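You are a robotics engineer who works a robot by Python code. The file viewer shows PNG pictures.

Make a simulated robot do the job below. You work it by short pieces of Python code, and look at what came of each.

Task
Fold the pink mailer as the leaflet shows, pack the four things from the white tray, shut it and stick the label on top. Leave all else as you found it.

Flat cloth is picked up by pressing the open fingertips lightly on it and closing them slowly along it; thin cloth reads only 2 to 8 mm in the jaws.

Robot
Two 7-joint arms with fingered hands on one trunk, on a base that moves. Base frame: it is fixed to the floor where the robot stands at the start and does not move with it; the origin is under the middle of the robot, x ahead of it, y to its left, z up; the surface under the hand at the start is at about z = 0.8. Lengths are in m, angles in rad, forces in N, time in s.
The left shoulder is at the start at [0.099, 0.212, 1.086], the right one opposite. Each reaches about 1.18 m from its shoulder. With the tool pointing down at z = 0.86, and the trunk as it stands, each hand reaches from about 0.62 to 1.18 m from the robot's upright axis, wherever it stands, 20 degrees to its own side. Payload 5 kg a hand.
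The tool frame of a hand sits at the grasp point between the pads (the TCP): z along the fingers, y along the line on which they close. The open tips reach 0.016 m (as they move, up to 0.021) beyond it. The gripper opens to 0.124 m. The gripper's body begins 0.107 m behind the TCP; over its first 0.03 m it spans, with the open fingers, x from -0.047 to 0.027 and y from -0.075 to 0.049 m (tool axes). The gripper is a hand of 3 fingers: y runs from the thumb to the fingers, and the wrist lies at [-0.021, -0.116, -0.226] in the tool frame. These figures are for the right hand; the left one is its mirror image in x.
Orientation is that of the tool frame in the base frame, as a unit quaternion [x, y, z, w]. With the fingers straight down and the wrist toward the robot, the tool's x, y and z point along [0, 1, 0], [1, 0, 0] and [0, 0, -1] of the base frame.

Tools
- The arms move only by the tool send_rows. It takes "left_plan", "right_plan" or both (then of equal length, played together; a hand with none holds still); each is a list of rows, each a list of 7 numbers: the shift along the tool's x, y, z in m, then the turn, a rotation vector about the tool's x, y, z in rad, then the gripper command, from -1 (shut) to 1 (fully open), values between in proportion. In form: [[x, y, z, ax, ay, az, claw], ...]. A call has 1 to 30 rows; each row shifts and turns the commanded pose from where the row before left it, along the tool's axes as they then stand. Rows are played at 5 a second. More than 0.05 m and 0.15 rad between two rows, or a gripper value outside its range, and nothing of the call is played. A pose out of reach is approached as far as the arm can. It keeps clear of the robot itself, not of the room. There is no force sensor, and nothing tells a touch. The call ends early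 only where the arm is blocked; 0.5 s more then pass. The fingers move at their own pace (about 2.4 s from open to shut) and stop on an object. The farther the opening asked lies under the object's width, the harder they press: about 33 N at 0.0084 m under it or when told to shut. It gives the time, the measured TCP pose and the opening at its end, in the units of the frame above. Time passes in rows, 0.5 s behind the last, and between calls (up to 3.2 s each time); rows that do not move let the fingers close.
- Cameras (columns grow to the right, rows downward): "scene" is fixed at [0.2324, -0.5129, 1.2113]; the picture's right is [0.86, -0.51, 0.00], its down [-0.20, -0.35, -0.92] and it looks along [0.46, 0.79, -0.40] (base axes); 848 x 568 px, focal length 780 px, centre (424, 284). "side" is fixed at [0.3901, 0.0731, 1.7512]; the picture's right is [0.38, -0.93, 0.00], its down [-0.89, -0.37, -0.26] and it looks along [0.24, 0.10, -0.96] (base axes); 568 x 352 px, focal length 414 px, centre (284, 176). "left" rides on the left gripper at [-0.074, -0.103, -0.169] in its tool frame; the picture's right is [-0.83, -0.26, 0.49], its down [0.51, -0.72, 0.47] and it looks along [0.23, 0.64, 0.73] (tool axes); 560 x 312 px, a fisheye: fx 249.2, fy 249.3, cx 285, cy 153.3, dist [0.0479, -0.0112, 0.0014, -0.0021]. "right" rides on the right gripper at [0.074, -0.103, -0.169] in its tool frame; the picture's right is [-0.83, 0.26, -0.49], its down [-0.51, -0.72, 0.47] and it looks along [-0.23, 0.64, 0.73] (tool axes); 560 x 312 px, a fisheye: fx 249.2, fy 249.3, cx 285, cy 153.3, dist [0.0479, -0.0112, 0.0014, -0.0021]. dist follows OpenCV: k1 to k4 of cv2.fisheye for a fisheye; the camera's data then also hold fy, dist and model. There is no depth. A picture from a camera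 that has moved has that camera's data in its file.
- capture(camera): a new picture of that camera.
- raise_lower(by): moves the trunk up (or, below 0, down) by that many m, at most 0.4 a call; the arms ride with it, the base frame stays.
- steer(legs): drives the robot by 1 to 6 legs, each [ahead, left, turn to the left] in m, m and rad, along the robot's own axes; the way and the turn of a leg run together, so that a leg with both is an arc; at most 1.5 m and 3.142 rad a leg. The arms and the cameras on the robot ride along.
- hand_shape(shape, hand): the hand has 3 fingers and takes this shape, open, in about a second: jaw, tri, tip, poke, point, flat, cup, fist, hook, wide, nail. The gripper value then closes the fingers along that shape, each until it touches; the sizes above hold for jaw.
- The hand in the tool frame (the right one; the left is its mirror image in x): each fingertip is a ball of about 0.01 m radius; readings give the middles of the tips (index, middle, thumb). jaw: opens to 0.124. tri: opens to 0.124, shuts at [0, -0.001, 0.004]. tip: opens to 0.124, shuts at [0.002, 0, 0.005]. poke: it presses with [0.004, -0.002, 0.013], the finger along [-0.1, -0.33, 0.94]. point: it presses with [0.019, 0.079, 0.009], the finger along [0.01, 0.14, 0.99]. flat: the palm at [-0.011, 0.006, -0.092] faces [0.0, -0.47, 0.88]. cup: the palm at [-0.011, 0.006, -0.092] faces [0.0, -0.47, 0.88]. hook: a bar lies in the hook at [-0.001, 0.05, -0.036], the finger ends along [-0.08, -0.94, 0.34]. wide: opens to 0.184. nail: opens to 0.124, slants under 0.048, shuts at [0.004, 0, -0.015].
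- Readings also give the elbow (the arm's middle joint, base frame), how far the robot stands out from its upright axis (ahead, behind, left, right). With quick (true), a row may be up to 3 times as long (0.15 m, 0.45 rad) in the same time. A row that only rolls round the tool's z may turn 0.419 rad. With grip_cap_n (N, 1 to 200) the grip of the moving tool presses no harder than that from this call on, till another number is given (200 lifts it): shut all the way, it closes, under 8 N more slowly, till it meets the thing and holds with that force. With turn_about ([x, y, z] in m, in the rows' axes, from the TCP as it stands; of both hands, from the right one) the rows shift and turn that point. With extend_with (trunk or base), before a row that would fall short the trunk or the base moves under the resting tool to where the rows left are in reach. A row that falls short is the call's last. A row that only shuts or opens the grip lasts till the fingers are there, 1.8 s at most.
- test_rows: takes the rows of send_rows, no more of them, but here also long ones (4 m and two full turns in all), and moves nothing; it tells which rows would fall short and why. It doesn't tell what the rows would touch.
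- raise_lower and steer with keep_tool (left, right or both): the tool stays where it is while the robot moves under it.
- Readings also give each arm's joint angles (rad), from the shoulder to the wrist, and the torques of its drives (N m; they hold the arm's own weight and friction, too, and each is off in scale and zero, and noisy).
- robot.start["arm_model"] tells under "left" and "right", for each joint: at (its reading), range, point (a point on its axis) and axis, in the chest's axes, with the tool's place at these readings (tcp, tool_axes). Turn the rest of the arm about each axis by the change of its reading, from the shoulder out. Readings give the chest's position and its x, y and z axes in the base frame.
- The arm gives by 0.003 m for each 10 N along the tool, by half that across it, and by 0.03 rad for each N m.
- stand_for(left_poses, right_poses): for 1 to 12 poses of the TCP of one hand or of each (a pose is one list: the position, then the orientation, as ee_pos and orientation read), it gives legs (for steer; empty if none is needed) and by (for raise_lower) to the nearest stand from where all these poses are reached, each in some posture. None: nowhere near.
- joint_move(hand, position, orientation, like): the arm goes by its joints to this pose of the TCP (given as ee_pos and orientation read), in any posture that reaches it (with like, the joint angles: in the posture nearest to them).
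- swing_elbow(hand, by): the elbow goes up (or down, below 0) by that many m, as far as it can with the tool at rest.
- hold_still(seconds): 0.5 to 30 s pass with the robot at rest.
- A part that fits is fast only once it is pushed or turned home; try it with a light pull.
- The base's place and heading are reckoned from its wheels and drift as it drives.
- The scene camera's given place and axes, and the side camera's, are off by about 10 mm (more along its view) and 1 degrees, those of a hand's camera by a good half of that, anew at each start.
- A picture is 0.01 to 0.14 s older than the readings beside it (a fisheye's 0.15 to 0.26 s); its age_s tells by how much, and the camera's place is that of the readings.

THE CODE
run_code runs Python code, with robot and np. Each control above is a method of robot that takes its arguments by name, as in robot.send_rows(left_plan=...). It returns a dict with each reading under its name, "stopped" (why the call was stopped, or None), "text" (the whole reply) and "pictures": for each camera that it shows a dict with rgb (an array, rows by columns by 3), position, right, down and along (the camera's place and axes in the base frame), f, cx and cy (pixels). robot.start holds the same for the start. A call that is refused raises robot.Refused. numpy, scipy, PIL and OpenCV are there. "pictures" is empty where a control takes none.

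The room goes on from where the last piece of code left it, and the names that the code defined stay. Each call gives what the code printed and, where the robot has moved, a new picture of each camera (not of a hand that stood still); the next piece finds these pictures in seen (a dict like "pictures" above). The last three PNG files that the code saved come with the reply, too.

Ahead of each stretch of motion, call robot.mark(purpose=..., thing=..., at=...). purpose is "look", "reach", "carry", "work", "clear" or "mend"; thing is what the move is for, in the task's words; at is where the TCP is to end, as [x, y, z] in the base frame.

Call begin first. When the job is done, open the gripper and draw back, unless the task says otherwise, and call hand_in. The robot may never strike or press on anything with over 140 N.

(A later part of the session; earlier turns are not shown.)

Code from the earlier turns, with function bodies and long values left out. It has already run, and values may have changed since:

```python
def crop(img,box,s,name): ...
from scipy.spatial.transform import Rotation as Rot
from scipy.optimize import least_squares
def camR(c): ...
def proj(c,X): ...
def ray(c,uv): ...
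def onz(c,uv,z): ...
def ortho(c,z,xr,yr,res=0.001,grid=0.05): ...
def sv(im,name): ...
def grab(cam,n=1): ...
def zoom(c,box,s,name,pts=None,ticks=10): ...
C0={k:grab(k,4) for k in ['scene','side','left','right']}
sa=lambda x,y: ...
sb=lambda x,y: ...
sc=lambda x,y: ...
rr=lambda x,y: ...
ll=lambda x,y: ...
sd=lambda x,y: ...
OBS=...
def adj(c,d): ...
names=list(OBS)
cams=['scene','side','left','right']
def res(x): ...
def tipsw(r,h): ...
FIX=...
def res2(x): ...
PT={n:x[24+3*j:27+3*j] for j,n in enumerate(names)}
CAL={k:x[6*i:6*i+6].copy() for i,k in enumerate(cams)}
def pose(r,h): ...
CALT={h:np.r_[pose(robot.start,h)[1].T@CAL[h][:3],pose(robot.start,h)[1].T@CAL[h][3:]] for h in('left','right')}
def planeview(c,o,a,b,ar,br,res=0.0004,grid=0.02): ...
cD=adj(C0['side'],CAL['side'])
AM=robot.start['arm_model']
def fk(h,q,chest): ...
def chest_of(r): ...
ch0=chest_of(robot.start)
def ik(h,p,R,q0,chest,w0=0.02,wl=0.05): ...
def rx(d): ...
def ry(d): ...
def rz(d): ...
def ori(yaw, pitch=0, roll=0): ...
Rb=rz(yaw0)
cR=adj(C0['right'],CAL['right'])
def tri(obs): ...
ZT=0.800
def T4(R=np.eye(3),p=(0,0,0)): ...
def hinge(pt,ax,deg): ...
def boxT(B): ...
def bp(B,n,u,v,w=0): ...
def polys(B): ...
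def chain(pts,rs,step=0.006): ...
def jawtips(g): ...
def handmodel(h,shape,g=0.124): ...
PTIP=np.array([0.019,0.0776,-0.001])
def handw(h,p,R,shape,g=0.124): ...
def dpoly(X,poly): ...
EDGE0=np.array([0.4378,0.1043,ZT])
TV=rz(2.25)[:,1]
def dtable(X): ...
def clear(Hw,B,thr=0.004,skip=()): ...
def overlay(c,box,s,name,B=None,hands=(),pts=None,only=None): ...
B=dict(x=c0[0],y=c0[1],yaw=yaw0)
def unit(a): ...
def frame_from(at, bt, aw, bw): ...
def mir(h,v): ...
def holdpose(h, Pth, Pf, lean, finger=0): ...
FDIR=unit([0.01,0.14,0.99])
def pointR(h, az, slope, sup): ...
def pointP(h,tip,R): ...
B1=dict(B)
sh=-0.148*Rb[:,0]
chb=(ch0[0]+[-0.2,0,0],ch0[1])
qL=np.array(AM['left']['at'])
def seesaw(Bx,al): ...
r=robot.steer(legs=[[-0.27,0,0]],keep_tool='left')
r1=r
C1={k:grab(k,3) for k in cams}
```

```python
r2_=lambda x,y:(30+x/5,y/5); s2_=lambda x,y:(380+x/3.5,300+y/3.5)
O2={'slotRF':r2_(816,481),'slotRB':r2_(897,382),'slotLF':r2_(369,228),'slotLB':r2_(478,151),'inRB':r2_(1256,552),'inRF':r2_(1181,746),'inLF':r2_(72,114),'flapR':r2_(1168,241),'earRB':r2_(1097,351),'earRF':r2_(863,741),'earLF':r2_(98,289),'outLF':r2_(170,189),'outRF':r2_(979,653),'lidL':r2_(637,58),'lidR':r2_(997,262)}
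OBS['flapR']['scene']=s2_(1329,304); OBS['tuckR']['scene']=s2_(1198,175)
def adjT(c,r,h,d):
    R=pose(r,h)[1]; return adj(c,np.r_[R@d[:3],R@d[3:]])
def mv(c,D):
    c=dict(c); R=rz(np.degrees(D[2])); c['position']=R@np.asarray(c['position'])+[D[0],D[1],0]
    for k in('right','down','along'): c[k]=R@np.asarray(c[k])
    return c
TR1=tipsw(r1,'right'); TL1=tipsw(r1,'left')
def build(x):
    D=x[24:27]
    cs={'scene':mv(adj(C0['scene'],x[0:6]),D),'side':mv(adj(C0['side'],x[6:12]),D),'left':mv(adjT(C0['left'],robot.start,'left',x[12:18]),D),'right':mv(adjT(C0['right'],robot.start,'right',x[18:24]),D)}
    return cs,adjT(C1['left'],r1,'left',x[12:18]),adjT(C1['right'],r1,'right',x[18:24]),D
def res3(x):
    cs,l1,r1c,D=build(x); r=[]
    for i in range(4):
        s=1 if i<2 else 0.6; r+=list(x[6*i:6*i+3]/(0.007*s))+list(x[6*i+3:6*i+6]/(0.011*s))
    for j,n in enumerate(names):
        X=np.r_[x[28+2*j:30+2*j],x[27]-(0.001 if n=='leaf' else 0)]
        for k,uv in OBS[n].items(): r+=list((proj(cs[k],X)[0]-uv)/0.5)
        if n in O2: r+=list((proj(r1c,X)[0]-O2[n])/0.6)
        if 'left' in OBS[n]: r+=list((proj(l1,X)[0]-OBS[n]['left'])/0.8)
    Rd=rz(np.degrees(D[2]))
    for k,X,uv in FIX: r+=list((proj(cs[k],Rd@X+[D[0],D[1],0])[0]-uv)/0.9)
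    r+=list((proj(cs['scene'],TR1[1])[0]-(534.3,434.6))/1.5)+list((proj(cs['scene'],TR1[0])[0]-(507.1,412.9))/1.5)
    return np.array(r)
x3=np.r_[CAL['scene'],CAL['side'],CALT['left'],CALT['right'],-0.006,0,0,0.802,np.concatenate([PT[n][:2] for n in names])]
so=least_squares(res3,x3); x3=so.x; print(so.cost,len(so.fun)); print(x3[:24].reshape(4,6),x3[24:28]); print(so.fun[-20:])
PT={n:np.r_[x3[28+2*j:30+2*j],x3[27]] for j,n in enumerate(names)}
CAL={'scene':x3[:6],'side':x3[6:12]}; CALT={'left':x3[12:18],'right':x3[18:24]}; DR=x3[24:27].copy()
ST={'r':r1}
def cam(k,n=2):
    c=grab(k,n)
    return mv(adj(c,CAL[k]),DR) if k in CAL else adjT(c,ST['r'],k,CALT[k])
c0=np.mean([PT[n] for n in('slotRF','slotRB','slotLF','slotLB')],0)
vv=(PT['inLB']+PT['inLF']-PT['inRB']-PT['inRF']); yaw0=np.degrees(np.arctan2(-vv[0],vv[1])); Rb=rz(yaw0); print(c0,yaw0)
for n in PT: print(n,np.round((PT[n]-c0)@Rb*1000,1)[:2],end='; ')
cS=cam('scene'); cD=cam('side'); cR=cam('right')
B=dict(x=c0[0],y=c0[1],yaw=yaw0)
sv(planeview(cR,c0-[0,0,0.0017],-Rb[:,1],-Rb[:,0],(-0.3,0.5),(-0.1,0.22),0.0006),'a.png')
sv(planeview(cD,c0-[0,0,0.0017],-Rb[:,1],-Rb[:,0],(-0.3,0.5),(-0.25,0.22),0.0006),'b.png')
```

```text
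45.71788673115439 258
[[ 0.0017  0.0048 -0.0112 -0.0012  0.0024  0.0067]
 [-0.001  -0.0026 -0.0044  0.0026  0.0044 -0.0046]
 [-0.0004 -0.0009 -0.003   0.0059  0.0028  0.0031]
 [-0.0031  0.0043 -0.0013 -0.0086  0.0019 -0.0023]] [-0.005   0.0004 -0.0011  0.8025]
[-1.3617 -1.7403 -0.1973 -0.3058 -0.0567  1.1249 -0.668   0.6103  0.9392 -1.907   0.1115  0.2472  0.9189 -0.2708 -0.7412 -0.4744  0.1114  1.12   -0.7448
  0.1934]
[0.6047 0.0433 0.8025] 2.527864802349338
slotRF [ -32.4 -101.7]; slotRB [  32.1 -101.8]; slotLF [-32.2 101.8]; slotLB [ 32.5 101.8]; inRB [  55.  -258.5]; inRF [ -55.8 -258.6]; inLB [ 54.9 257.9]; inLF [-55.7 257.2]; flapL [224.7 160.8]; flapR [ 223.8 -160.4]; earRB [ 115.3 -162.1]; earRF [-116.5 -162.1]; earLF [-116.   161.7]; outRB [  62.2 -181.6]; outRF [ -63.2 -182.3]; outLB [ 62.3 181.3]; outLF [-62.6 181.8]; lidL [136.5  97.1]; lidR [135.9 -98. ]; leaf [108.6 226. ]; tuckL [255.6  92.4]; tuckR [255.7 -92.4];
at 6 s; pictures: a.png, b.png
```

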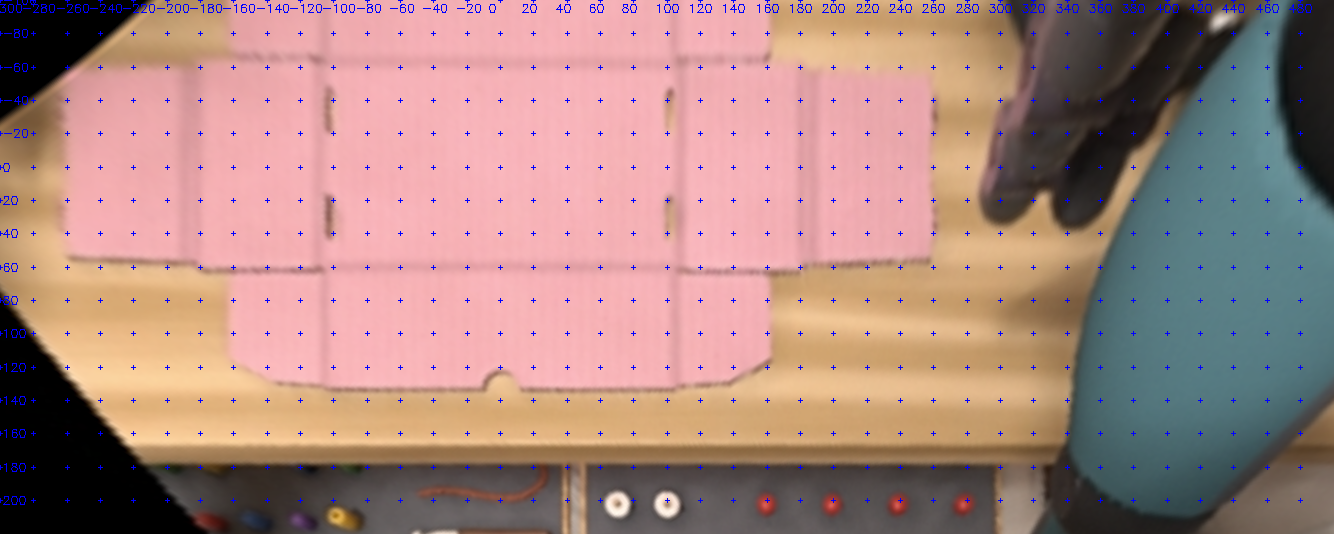

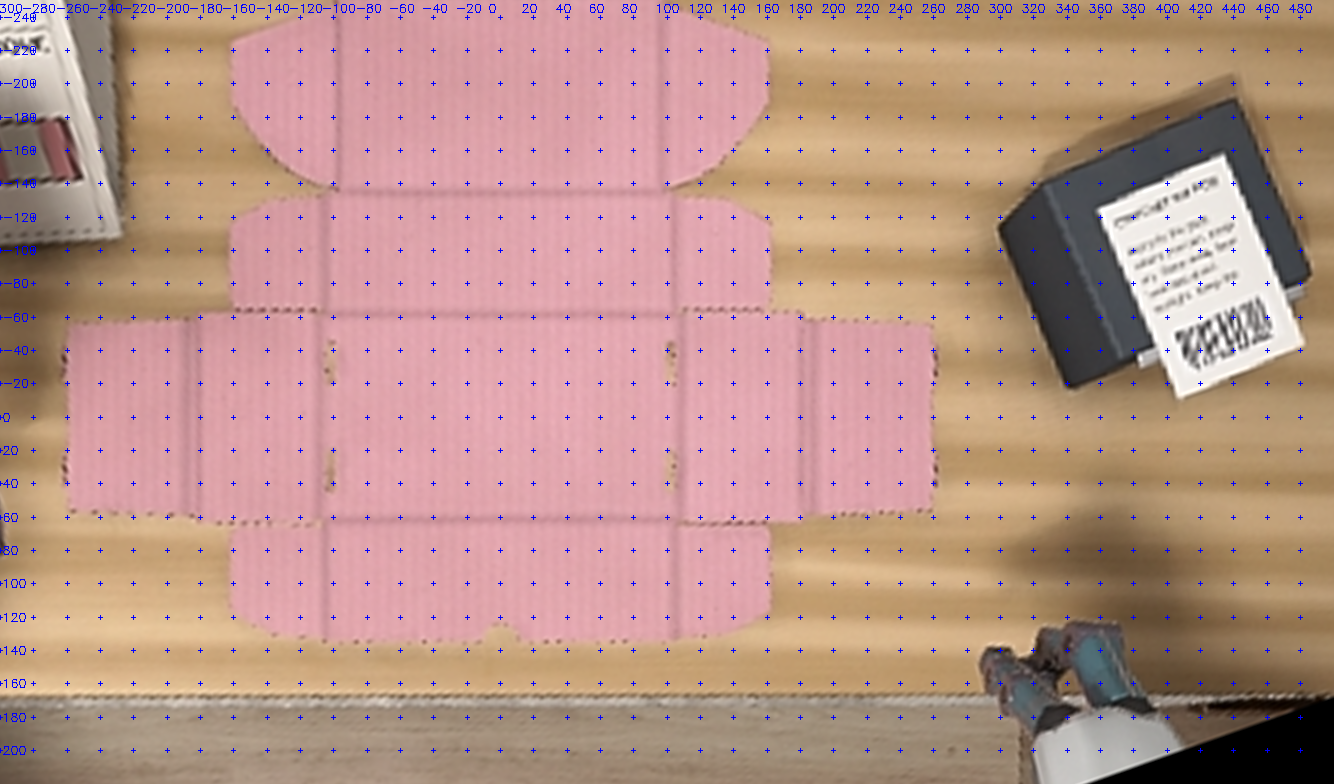

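```python
ZT=0.8006
TU=Rb[:,0].copy(); TV=Rb[:,1].copy(); EDGE0=c0-0.1665*TU; EDGE0[2]=ZT
CMD={h:[*pose(r1,h),1.0] for h in('left','right')}; SH={'left':'jaw','right':'jaw'}
def gcmd(g): return float(np.clip(g/0.124*2-1,-1,1))
def gopen(c): return (c+1)/2*0.124
def report(r,hs=('left','right')):
    ST['r']=r
    for h in hs:
        p,R=pose(r,h); e=p-CMD[h][0]; a=np.degrees(Rot.from_matrix(R@CMD[h][1].T).as_rotvec())
        print(h,'p',p,'err mm',np.round(e*1000,1),'deg',np.round(a,1),'w',r[h+'_grip_width'],'q',np.round(r[h+'_joint angles'],2),'tq',r[h+'_joint torques'])
    print('t',r['time'],'stopped',r['stopped'],'chest',r['chest position'])
def torows(h,poses,start=None):
    p,R,_=start or CMD[h]; rows=[]
    for P_,R_,g in poses:
        rows.append([float(v) for v in np.r_[R.T@(P_-p),Rot.from_matrix(R.T@R_).as_rotvec(),g]]); p,R=P_,R_
    return rows
def path(h,way,v=0.035,w=0.13,start=None,ease=True,n=None):
    # way: list of (p,R,grip); dense poses at up to v m and w rad a row, corners rounded a little
    W=[tuple(start or CMD[h])]+[tuple(a) for a in way]
    cost=[max(np.linalg.norm(b[0]-a[0])/(b[3] if len(b)>3 else v),Rot.from_matrix(a[1].T@b[1]).magnitude()/w,1e-3) for a,b in zip(W[:-1],W[1:])]
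    s=np.r_[0,np.cumsum(cost)]; N=n or int(np.ceil(s[-1]+(1.0 if ease and s[-1]>2 else 0)))
    if ease and N>3:
        wt=np.ones(N); wt[0]=0.55; wt[-1]=0.45; ts=np.cumsum(wt)/wt.sum()*s[-1]
    else: ts=np.arange(1,N+1)/N*s[-1]
    out=[]
    for t in ts:
        i=min(np.searchsorted(s,t,side='right')-1,len(cost)-1); f=min((t-s[i])/cost[i],1); a,b=W[i],W[i+1]
        out.append((a[0]+(b[0]-a[0])*f,a[1]@Rot.from_rotvec(Rot.from_matrix(a[1].T@b[1]).as_rotvec()*f).as_matrix(),float(a[2]+(b[2]-a[2])*f)))
    return out
def pad(L,Rr):
    n=max(len(L),len(Rr)); return L+[L[-1]]*(n-len(L)),Rr+[Rr[-1]]*(n-len(Rr))
def play(left=None,right=None,**kw):
    if left and right: left,right=pad(left,right)
    n=len(left or right); k=int(np.ceil(n/30)); m=int(np.ceil(n/k))
    for i in range(0,n,m):
        a={}
        for h,Ps in(('left',left),('right',right)):
            if Ps: a[h+'_plan']=torows(h,Ps[i:i+m])
        r=robot.send_rows(**a,**kw)
        for h,Ps in(('left',left),('right',right)):
            if Ps: CMD[h]=list(Ps[i:i+m][-1])
        if r['stopped']: print(r['text']); break
    report(r,[h for h,Ps in(('left',left),('right',right)) if Ps]); return r
def test(left=None,right=None):
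    if left and right: left,right=pad(left,right)
    a={}
    for h,Ps in(('left',left),('right',right)):
        if Ps:
            k=int(np.ceil(len(Ps)/30)); Q=Ps[k-1::k]
            if Q[-1] is not Ps[-1]: Q=Q[:29]+[Ps[-1]]
            a[h+'_plan']=torows(h,Q)
    print(robot.test_rows(**a)['text'])
def resync(r,h): CMD[h]=[*pose(r,h),CMD[h][2]]; ST['r']=r
B1=dict(B); sh=-0.1465*TU; B1['x']+=sh[0]; B1['y']+=sh[1]
Rs=pointR('right',92,25,55); ps=pointP('right',[0.50,-0.22,0.97],Rs)
q,ep,er,pts=ik('right',ps,Rs,np.array([1.1,0.6,-0.4,2.0,1.2,-1.3,1.9]),chest_of(r1)); print(ps,q,ep,pts[[3,5]])
robot.mark(purpose='reach',thing='back wall of the pink mailer',at=ps.tolist())
r=robot.hand_shape(shape='point',hand='right'); SH['right']='point'; resync(r,'right'); print(r['right_fingertips'],r['right_grip_width'])
try:
    r=robot.joint_move(hand='right',position=ps.tolist(),orientation=Rot.from_matrix(Rs).as_quat().tolist(),like=q.tolist()); resync(r,'right'); print(r['text'])
except robot.Refused as e: print('refused',e)
```

```text
[ 0.4397 -0.2093  1.0213] [ 1.5408  0.9866 -0.4808  1.8882  1.7232 -1.4835  1.8174] 1.367735982077791e-06 [[ 0.0623 -0.601   0.9398]
 [ 0.3829 -0.4046  1.1741]]
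[[0.0187, 0.0796, -0.0008], [-0.0142, -0.0083, -0.0632], [0.0236, 0.0401, -0.0329]] 0.0
time: 14.5
left_ee_pos: [0.5864, 0.3232, 0.973]
left_orientation: [0.707, 0.707, 0.0, -0.001]
left_grip_width: 0.1235
left_shape: jaw
left_fingertips: [[-0.0092, 0.0711, 0.0039], [0.0159, 0.0722, 0.0054], [-0.0004, -0.0726, 0.002]]
left_joint angles: [1.679, 0.712, -0.504, 1.669, 0.806, -1.693, 0.445]
left_joint torques: [37.95, 9.58, 17.39, 7.04, -0.4, 1.34, -0.01]
left_elbow: [0.1628, 0.5106, 0.9283]
right_ee_pos: [0.4406, -0.2109, 1.0199]
right_orientation: [0.762, 0.282, 0.13, -0.568]
right_grip_width: 0.1194
right_shape: point
right_fingertips: [[0.0188, 0.0775, -0.0003], [-0.014, -0.0081, -0.0703], [0.0228, 0.0372, -0.0318]]
right_joint angles: [1.894, 1.171, -1.002, 1.887, 1.909, -1.222, 1.751]
right_joint torques: [44.21, 8.09, 20.45, 1.21, 0.51, 1.1, -0.27]
right_elbow: [0.0325, -0.6402, 1.0393]
trunk travel left (down, up): [-0.275, 0.289]
robot x, y, heading: [-0.2767, -0.0016, 0.002]
stands out: [0.959, 0.297, 0.607, 0.731]
chest position: [-0.1927, -0.0006, 1.0994]
chest axes: [[0.8083, 0.0001, -0.5888], [-0.0001, 1.0, 0.0], [0.5888, 0.0, 0.8083]]
at 15 s; pictures: scene, right, side
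```

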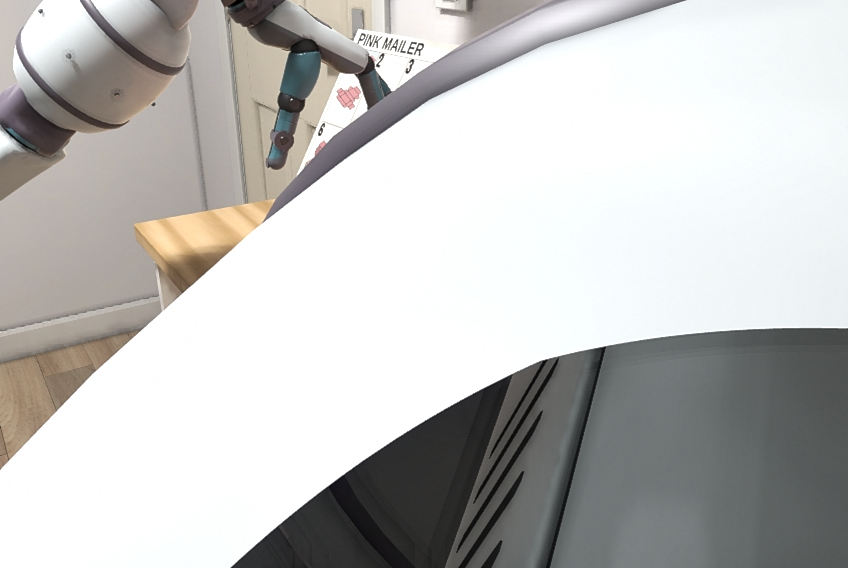

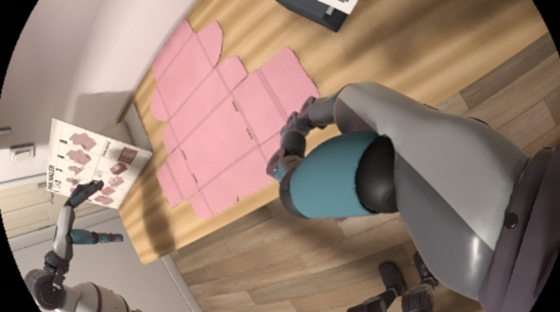

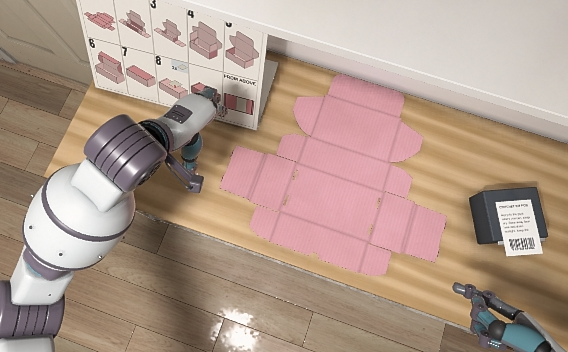

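```python
_hm=handmodel
def handmodel(h,shape,g=0.124):
    H=_hm('right',shape,g)
    if shape=='point':
        H['middle']=chain([(-0.016,0.042,-0.09),(-0.015,0.022,-0.043),(-0.014,-0.005,-0.050),(-0.014,-0.008,-0.07)],[0.012,0.012,0.011,0.0105])
        H['thumb']=chain([(0,-0.03,-0.112),(0.012,-0.012,-0.056),(0.0228,0.0372,-0.0318)],[0.019,0.015,0.0105])
    if h=='left':
        for k in H: H[k]=H[k]*[-1,1,1,1]
    return H
resync(r,'left'); CMD['left']=[*pose(r,'left'),1.0]
pH,RH,gH=holdpose('left',bp(B,'base',-48,80,11.5),bp(B,'base',5,-10,11.5),42)
up=np.array([0,0,1.])
L=path('left',[(pH+up*0.05,RH,gcmd(gH)),(pH+up*0.004,RH,gcmd(gH),0.02)])
test(left=L)
robot.mark(purpose='reach',thing='pink mailer',at=pH.tolist())
r=play(left=L); print(r['left_fingertips'],tipsw(r,'left'),jawtips(gH))
```

```text
every row is in reach
left fingertips at the last pose, as now bent (base frame): [[0.62, 0.016, 0.822], [0.635, 0.029, 0.838], [0.541, 0.135, 0.82]]
left p [0.5813 0.0761 0.8276] err mm [ 1.2 -0.4  2.1] deg [-0.1 -0.1 -0. ] w 0.0835 q [ 1.57  0.59 -0.95  1.91  0.42 -1.23 -0.1 ] tq [35.13, 4.44, 20.75, 8.04, -0.72, 1.37, 0.09]
t 17.6 stopped None chest [-0.1932, -0.0002, 1.0973]
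[[-0.0079, 0.0507, 0.0048], [0.0163, 0.0514, 0.0045], [0.0003, -0.0522, 0.0045]] [[0.6092 0.0331 0.8223]
 [0.6233 0.0439 0.8387]
 [0.5535 0.12   0.8208]] [[ 0.0087  0.0516  0.0083]
 [-0.016   0.0523  0.009 ]
 [ 0.     -0.0523  0.0066]]
at 18 s; pictures: scene, left, side
```

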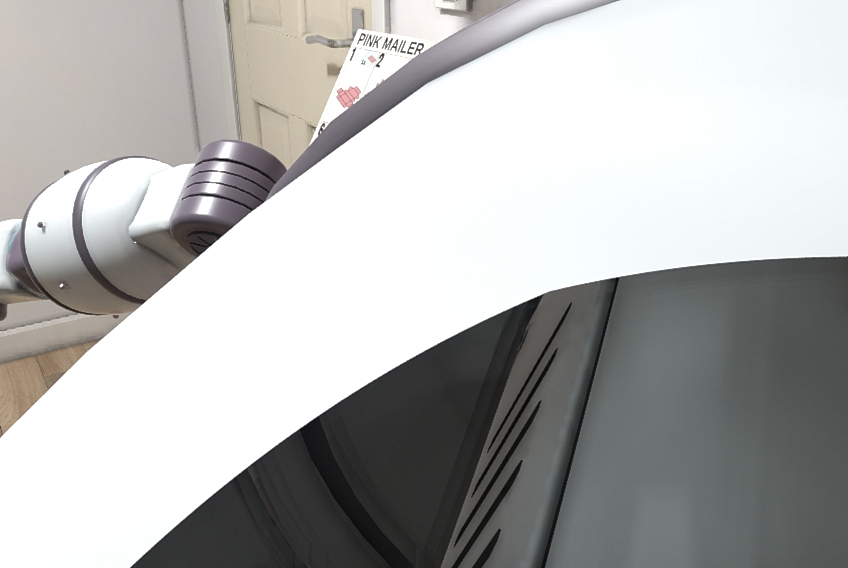

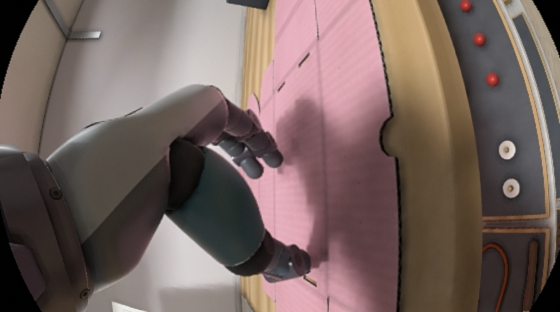

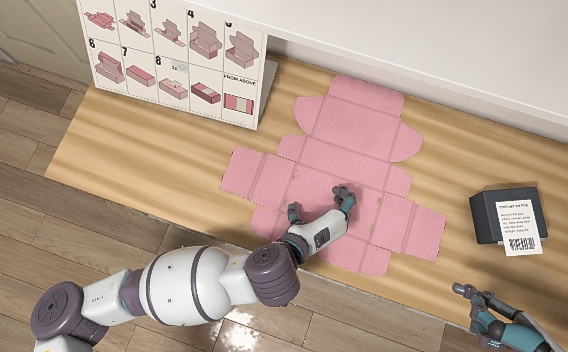

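```python
def jawtips(g):
    y=0.0105+g/2; f=g/0.124
    return np.array([[0.008+0.001*f**6,y-0.001,0.005-0.001*f**4],[-0.016,y-0.0005*f,0.0048],[0,-y,0.0045-0.0025*f**6]])
pH,RH,gH2=holdpose('left',bp(B,'base',-48,80,11.2),bp(B,'base',5,-10,11.2),42); print(gH,gH2)
def shift_cmd(h,d): CMD[h][0]=CMD[h][0]+np.asarray(d)
shift_cmd('left',[0.0008,0,0.001])
robot.mark(purpose='reach',thing='pink mailer',at=pH.tolist())
r=play(left=path('left',[(pH-up*0.002,RH,gcmd(gH))],n=3)); print(r['left_fingertips'],tipsw(r,'left'))
```

```text
0.0835 0.084
left p [0.5815 0.0762 0.8202] err mm [-0.3 -0.9  3.3] deg [-0.1 -0.2 -0. ] w 0.0835 q [ 1.57  0.59 -0.96  1.9   0.42 -1.23 -0.11] tq [31.6, 5.74, 17.78, 6.43, -0.47, 0.6, 0.11]
t 18.7 stopped None chest [-0.1934, -0.0001, 1.0973]
[[-0.0079, 0.0507, 0.0048], [0.0163, 0.0514, 0.0045], [0.0007, -0.0525, 0.0035]] [[0.6095 0.0333 0.8143]
 [0.6237 0.044  0.8308]
 [0.553  0.1201 0.815 ]]
at 19 s; pictures: scene, left, side
```

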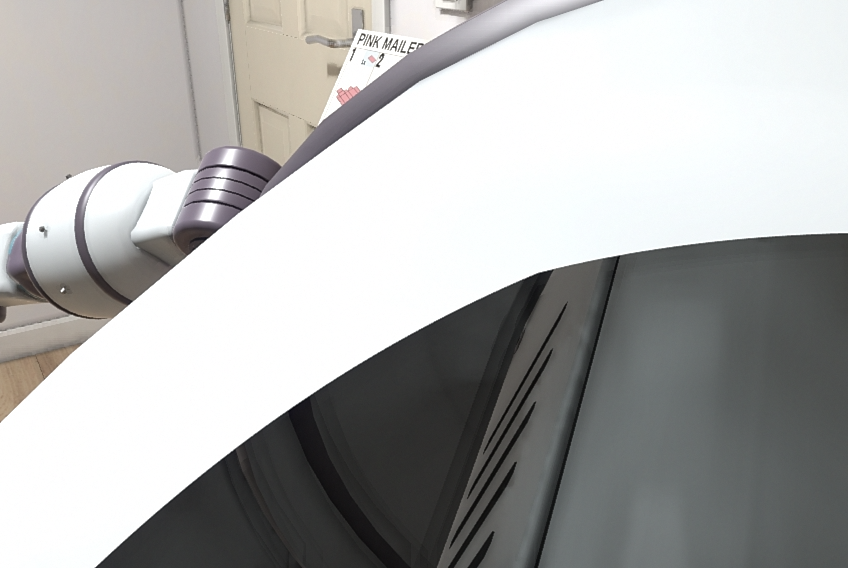

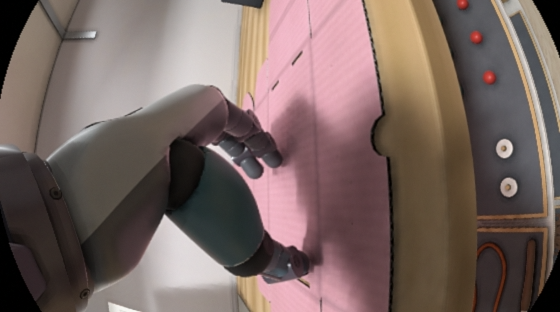

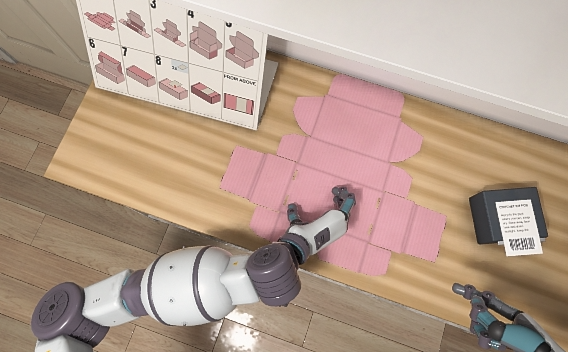

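```python
def rot_about(P_,c,axis,deg):
    Q=Rot.from_rotvec(unit(axis)*np.radians(deg)).as_matrix(); return (c+Q@(P_[0]-c),Q@P_[1],P_[2])
def shifted(P_,d): return (P_[0]+np.asarray(d),P_[1],P_[2])
tw=tipsw(r,'left'); ax=np.cross(up,tw[0]-tw[2])
A=rot_about(CMD['left'],tw[2],ax,1.3)
print((A[0]+A[1]@np.array(r['left_fingertips'][0]))-(CMD['left'][0]+CMD['left'][1]@np.array(r['left_fingertips'][0])))
robot.mark(purpose='work',thing='pink mailer',at=(A[0]-0.1465*TU).tolist())
L=[A]+path('left',[shifted(A,-0.1465*TU)],v=0.018,start=A)
r=play(left=L); print(r['left_fingertips'],tipsw(r,'left'))
cD=cam('side'); overlay(cD,(180,80,480,352),4,'a.png',B1)
cL=cam('left'); overlay(cL,(0,0,560,312),2.5,'b.png',B1)
```

```text
[-0.0001  0.0001 -0.0023]
left p [0.4375 0.0702 0.8173] err mm [ 2.1 -0.5  1.6] deg [-0.4 -0.8  0.2] w 0.0758 q [ 1.46  0.67 -0.97  2.26  0.32 -1.45  0.03] tq [23.77, 6.07, 13.43, 6.24, 0.39, -0.31, 0.15]
t 21.5 stopped None chest [-0.1931, -0.0002, 1.097]
[[-0.0072, 0.0492, 0.005], [0.0162, 0.0489, 0.0049], [0.0023, -0.0454, 0.0043]] [[0.4652 0.0291 0.811 ]
 [0.4785 0.0401 0.8268]
 [0.4144 0.1094 0.8136]]
at 21 s; pictures: scene, left, side, a.png, b.png
```

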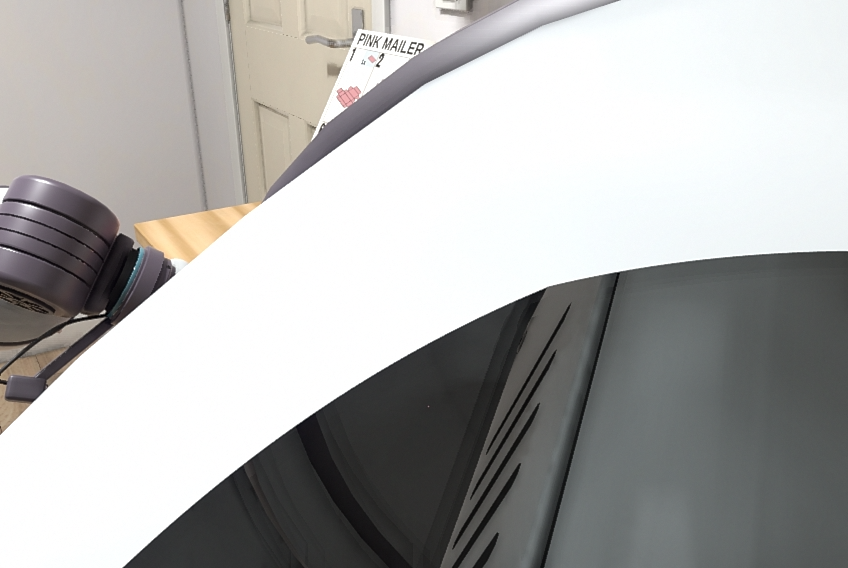

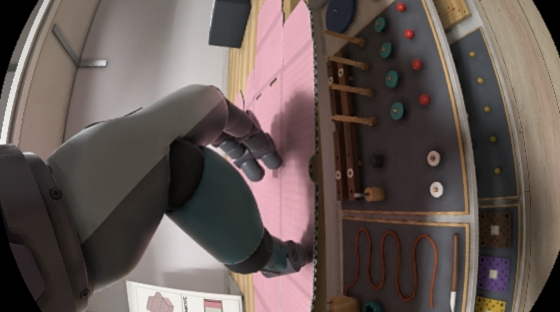

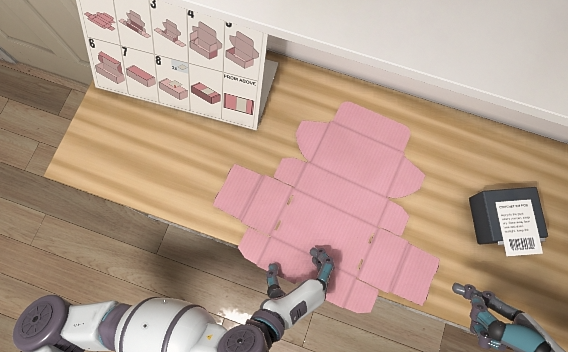

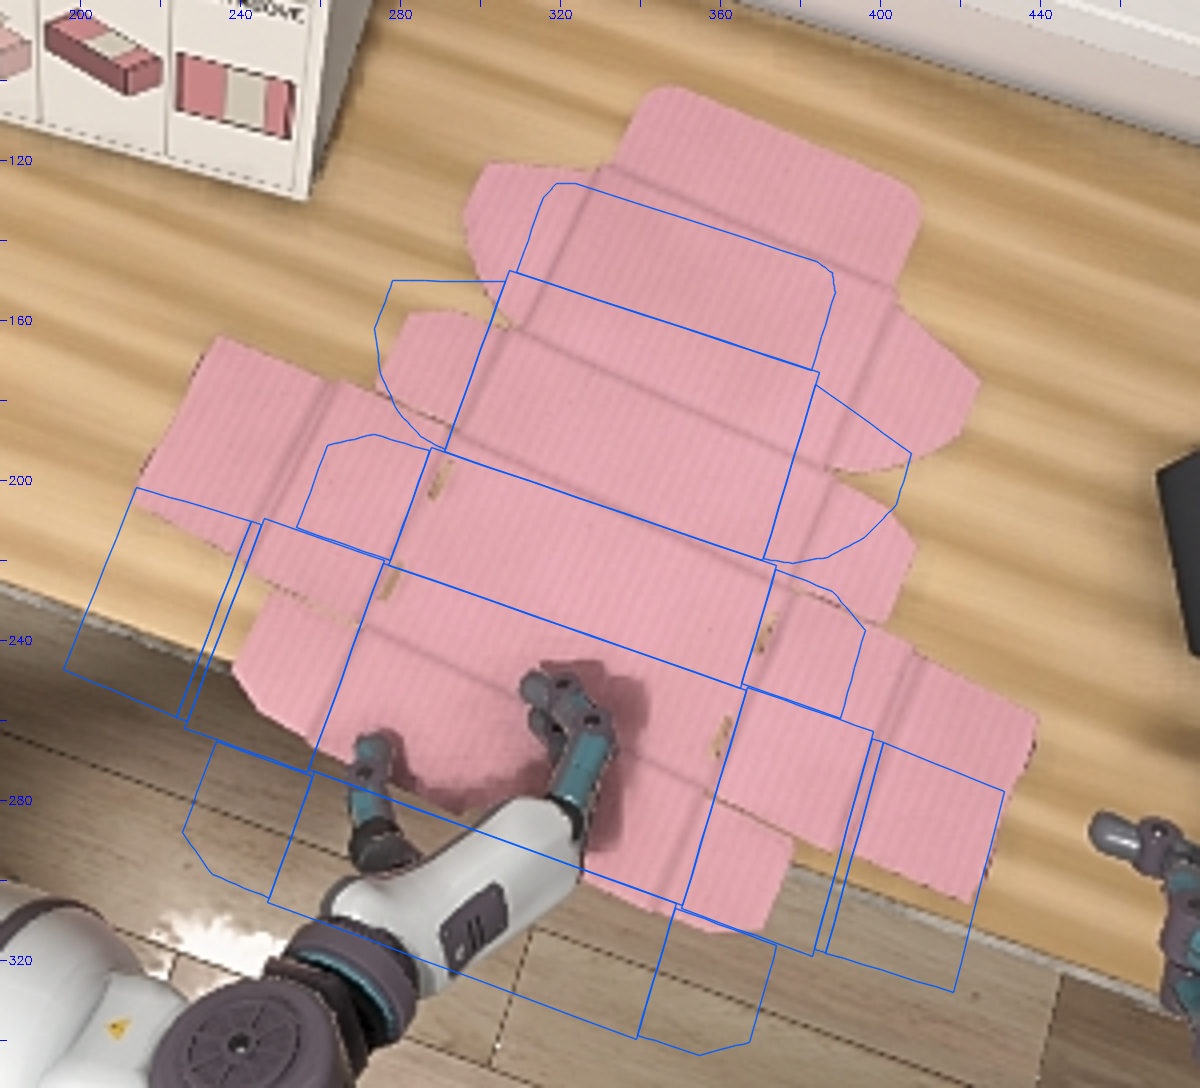

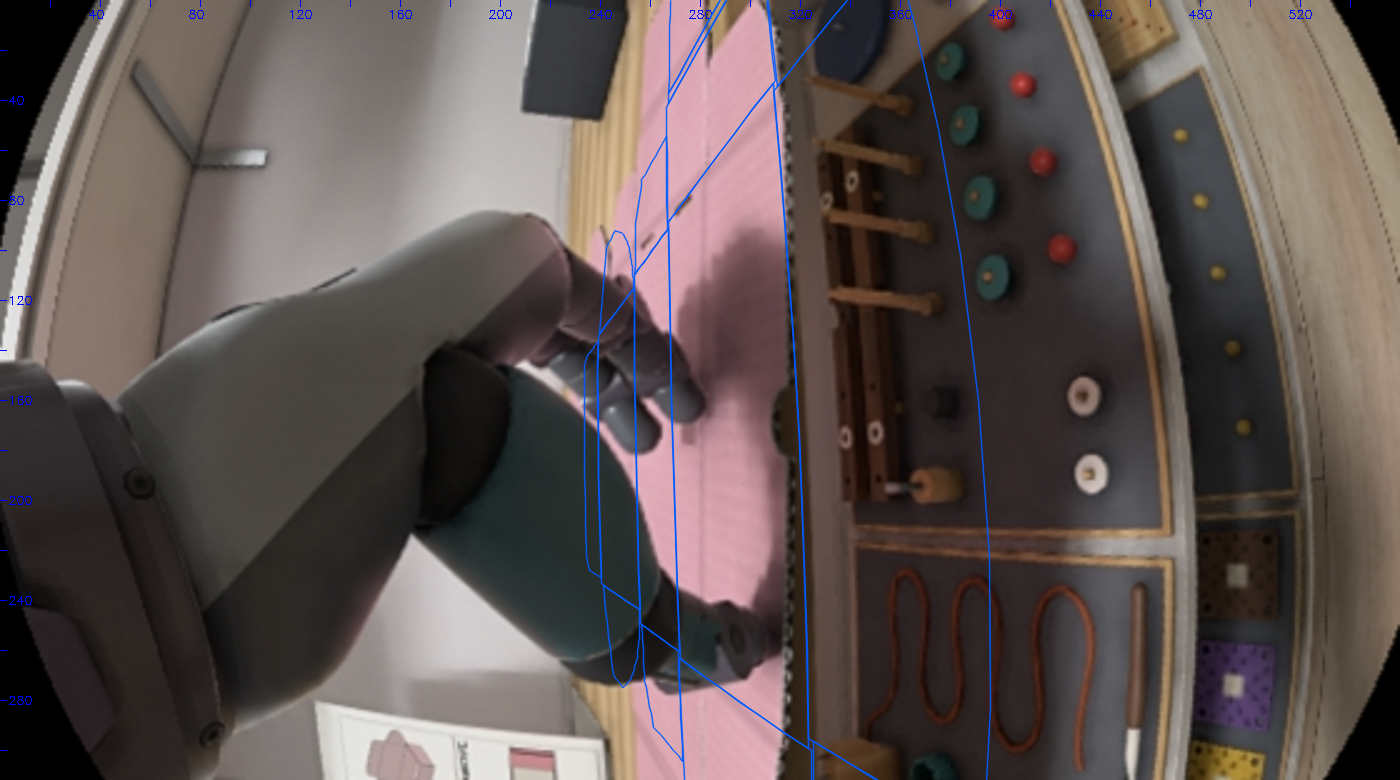

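```python
def fitpts(B,obs,free,show=True):
    def f(x):
        Bx=dict(B,**dict(zip(free,x))); T=boxT(Bx)
        return np.concatenate([proj(c,(T[n]@np.array([u/1000,v/1000,0,1]))[:3])[0]-uv for c,n,(u,v),uv in obs])
    s=least_squares(f,[B.get(k,0.0) for k in free],x_scale=[0.001 if k in('x','y','z') else 1 for k in free])
    if show: print({k:round(float(v),4 if k in('x','y','z') else 1) for k,v in zip(free,s.x)},'res',np.round(np.linalg.norm(s.fun.reshape(-1,2),axis=1),1))
    return dict(B,**{k:float(v) for k,v in zip(free,s.x)})
def Z(box,s): return lambda x,y:(box[0]+x/s,box[1]+y/s)
z=Z((180,80),4)
B=fitpts(B,[(cD,'inL',(55.5,258.5),z(218,335)),(cD,'inR',(55.5,-258.5),z(1039,715)),(cD,'inR',(-55.5,-258.5),z(968,903)),(cD,'flR',(224,-160.5),z(981,380)),(cD,'flL',(224,160.5),z(487,162)),(cD,'base',(32.3,102),z(441,478)),(cD,'base',(-32.3,-102),z(724,737))],['x','y','yaw'])
def edge_u(B,v=0): # box u (mm) of the table edge at v
    a=np.dot(bp(B,'base',0,v)-EDGE0,TU); b=np.dot(bp(B,'base',100,v)-EDGE0,TU); return -100*a/(b-a)
print([edge_u(B,v) for v in(150,0,-150)])
def inbox(B,X,n='base'): T=boxT(B)[n]; return (np.asarray(X)-T[:3,3])@T[:3,:3]*1000
print(inbox(B,tipsw(r,'left')))
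overlay(cL,(160,0,400,312),4,'b.png',B,pts=tipsw(r,'left'))
```

```text
{'x': 0.5335, 'y': 0.0356, 'yaw': -3.6} res [0.4 0.2 0.5 0.  0.2 0.5 0.8]
[np.float64(-111.81269417896848), np.float64(-95.57818619043829), np.float64(-79.34367820190808)]
[[ -67.7186  -10.8412    9.4333]
 [ -55.1748    0.9993   25.2485]
 [-123.5465   66.0786   11.9801]]
at 21 s; pictures: b.png
```

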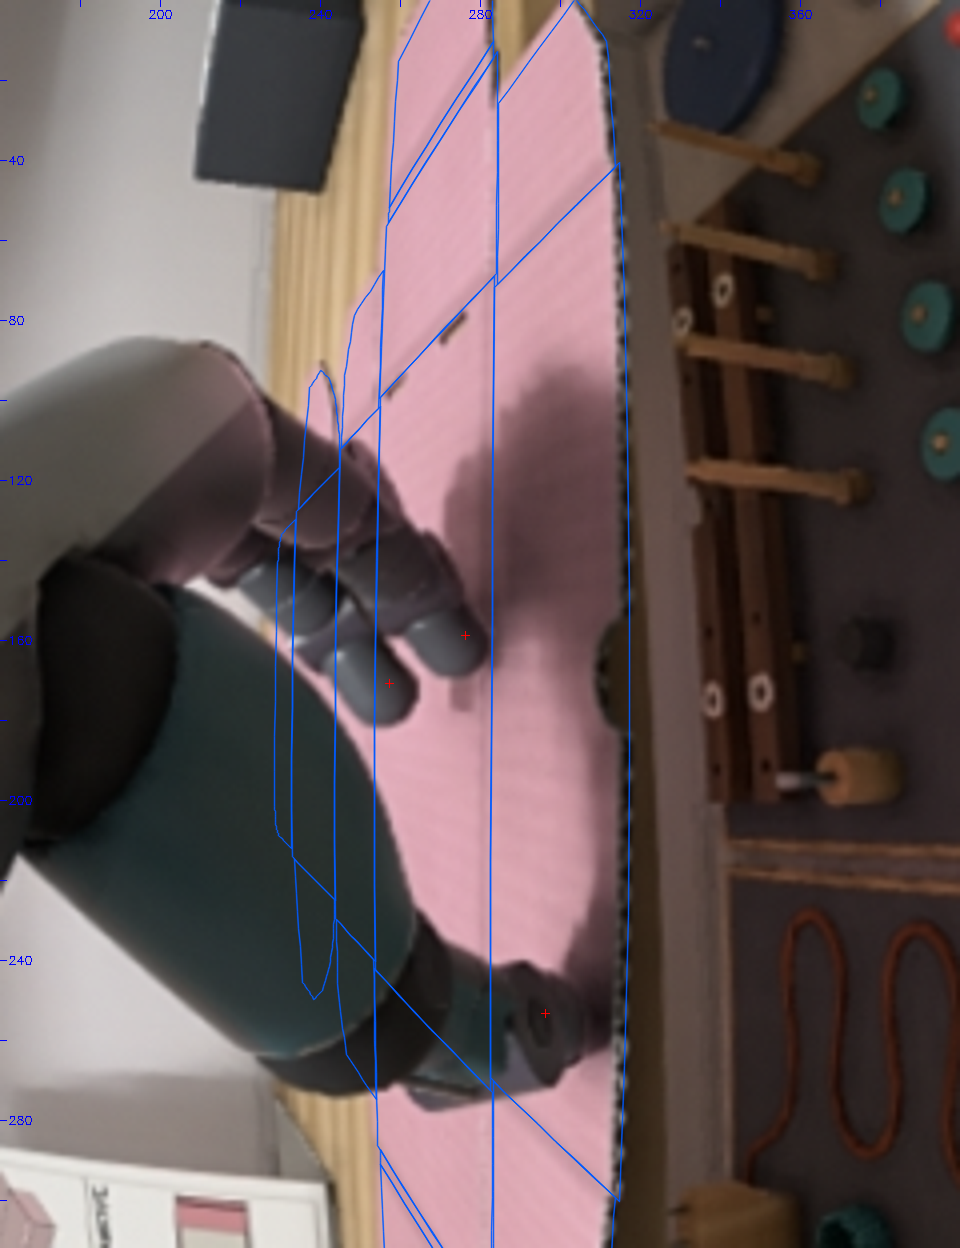

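```python
PTIP=np.array([0.0188,0.0775,-0.0003])
RHp=pointR('left',-30,55,-80)
tip=bp(B,'base',-44,30,11.2); pP=pointP('left',tip,RHp)
print(clear(handw('left',pP,RHp,'point'),B,0.02))
for a in(120,130,140): print(a,clear(handw('left',pointP('left',bp(B1,'base',3,10,11.2),RHp),RHp,'point'),dict(B1,back=a),0.003))
print(ik('left',pP-0.08*TU,RHp,np.array(r['left_joint angles']),chest_of(r))[:3])
robot.mark(purpose='mend',thing='pink mailer',at=pP.tolist())
r=play(left=path('left',[shifted(CMD['left'],up*0.025),(pP+up*0.03,RHp,CMD['left'][2])]))
r=robot.hand_shape(shape='point',hand='left'); SH['left']='point'; CMD['left'][2]=1.0; report(r,['left'])
r=play(left=path('left',[(pP-up*0.003,RHp,1.0)],n=4)); print(r['left_fingertips'],inbox(B,tipsw(r,'left')))
```

```text
{'index/table': np.float64(1.7), 'index/base': np.float64(-0.3), 'index/front': np.float64(9.1), 'middle/table': np.float64(9.3), 'middle/front': np.float64(3.8), 'middle/efL': np.float64(9.1), 'thumb/table': np.float64(11.1), 'thumb/front': np.float64(5.1)}
120 {'index/table': np.float64(1.7), 'index/base': np.float64(-0.3)}
130 {'index/table': np.float64(1.7), 'index/base': np.float64(-0.3)}
140 {'index/table': np.float64(1.7), 'index/base': np.float64(-0.3), 'index/lid': np.float64(1.7), 'middle/lid': np.float64(0.8), 'palm/lid': np.float64(-2.3), 'palm/flL': np.float64(2.0)}
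(array([ 0.81  ,  0.7237, -0.4314,  2.434 ,  0.3394, -1.0931,  0.6169]), np.float64(1.5562720251857787e-05), np.float64(2.7322970603585612e-05))
left p [0.4322 0.1094 0.8062] err mm [-0.6  1.3 -0.2] deg [-0.2 -0.3 -0. ] w 0.0824 q [ 1.05  0.76 -0.53  2.28  0.44 -1.06  0.65] tq [23.48, 13.49, 16.07, 9.1, -0.5, 1.7, -0.01]
t 24.2 stopped None chest [-0.1924, -0.0001, 1.0974]
left p [0.4326 0.1088 0.8068] err mm [-0.2  0.7  0.4] deg [ 0.   0.  -0.1] w 0.0 q [ 1.05  0.76 -0.53  2.28  0.45 -1.06  0.65] tq [22.42, 14.29, 16.76, 9.19, -0.54, 1.86, 0.03]
t 25.8 stopped None chest [-0.1923, -0.0002, 1.0974]
left p [0.4321 0.1081 0.7762] err mm [-0.7 -0.   2.8] deg [-0.3 -0.2 -0. ] w 0.1187 q [ 1.    0.75 -0.54  2.25  0.41 -1.    0.64] tq [18.54, 15.46, 13.85, 7.44, -0.41, 0.59, -0.19]
t 27.1 stopped None chest [-0.1928, -0.0002, 1.0975]
[[-0.0192, 0.077, -0.0001], [0.0143, -0.0088, -0.0681], [-0.0232, 0.0383, -0.0337]] [[ -45.2639   29.7688   11.0215]
 [-136.4751   96.3606   29.8346]
 [ -93.4134   42.3355   23.9195]]
at 27 s; pictures: scene, left, side
```

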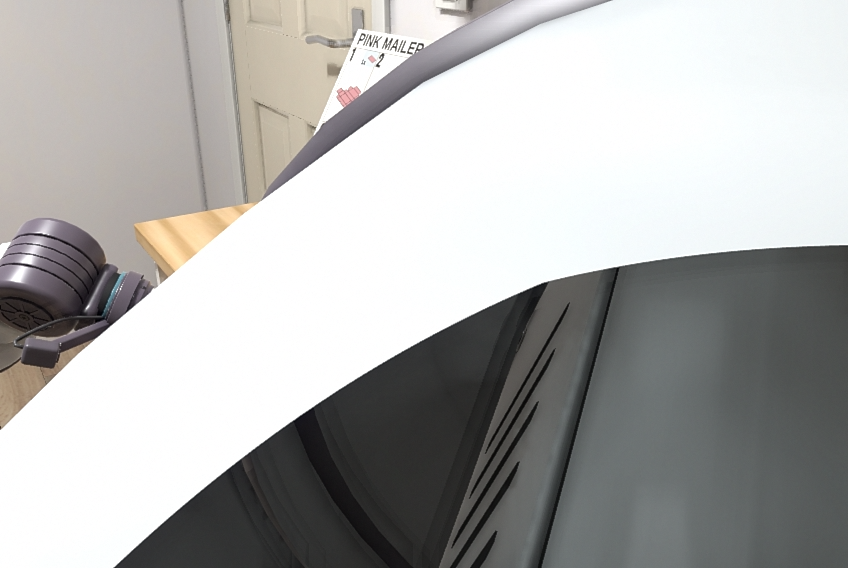

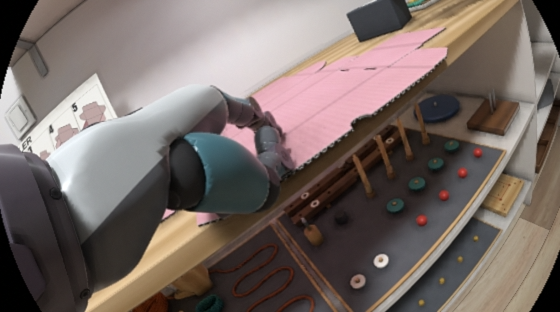

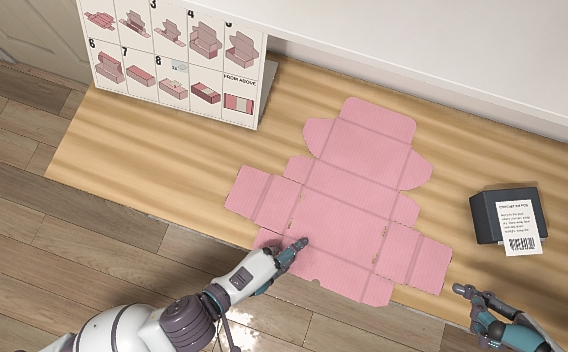

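```python
cD=cam('side'); cL=cam('left'); cR=cam('right')
overlay(cD,(180,80,480,352),4,'a.png',B); overlay(cL,(160,0,480,260),4,'b.png'); overlay(cR,(100,0,400,280),4,'c.png')
```

```text
at 27 s; pictures: a.png, b.png, c.png
```

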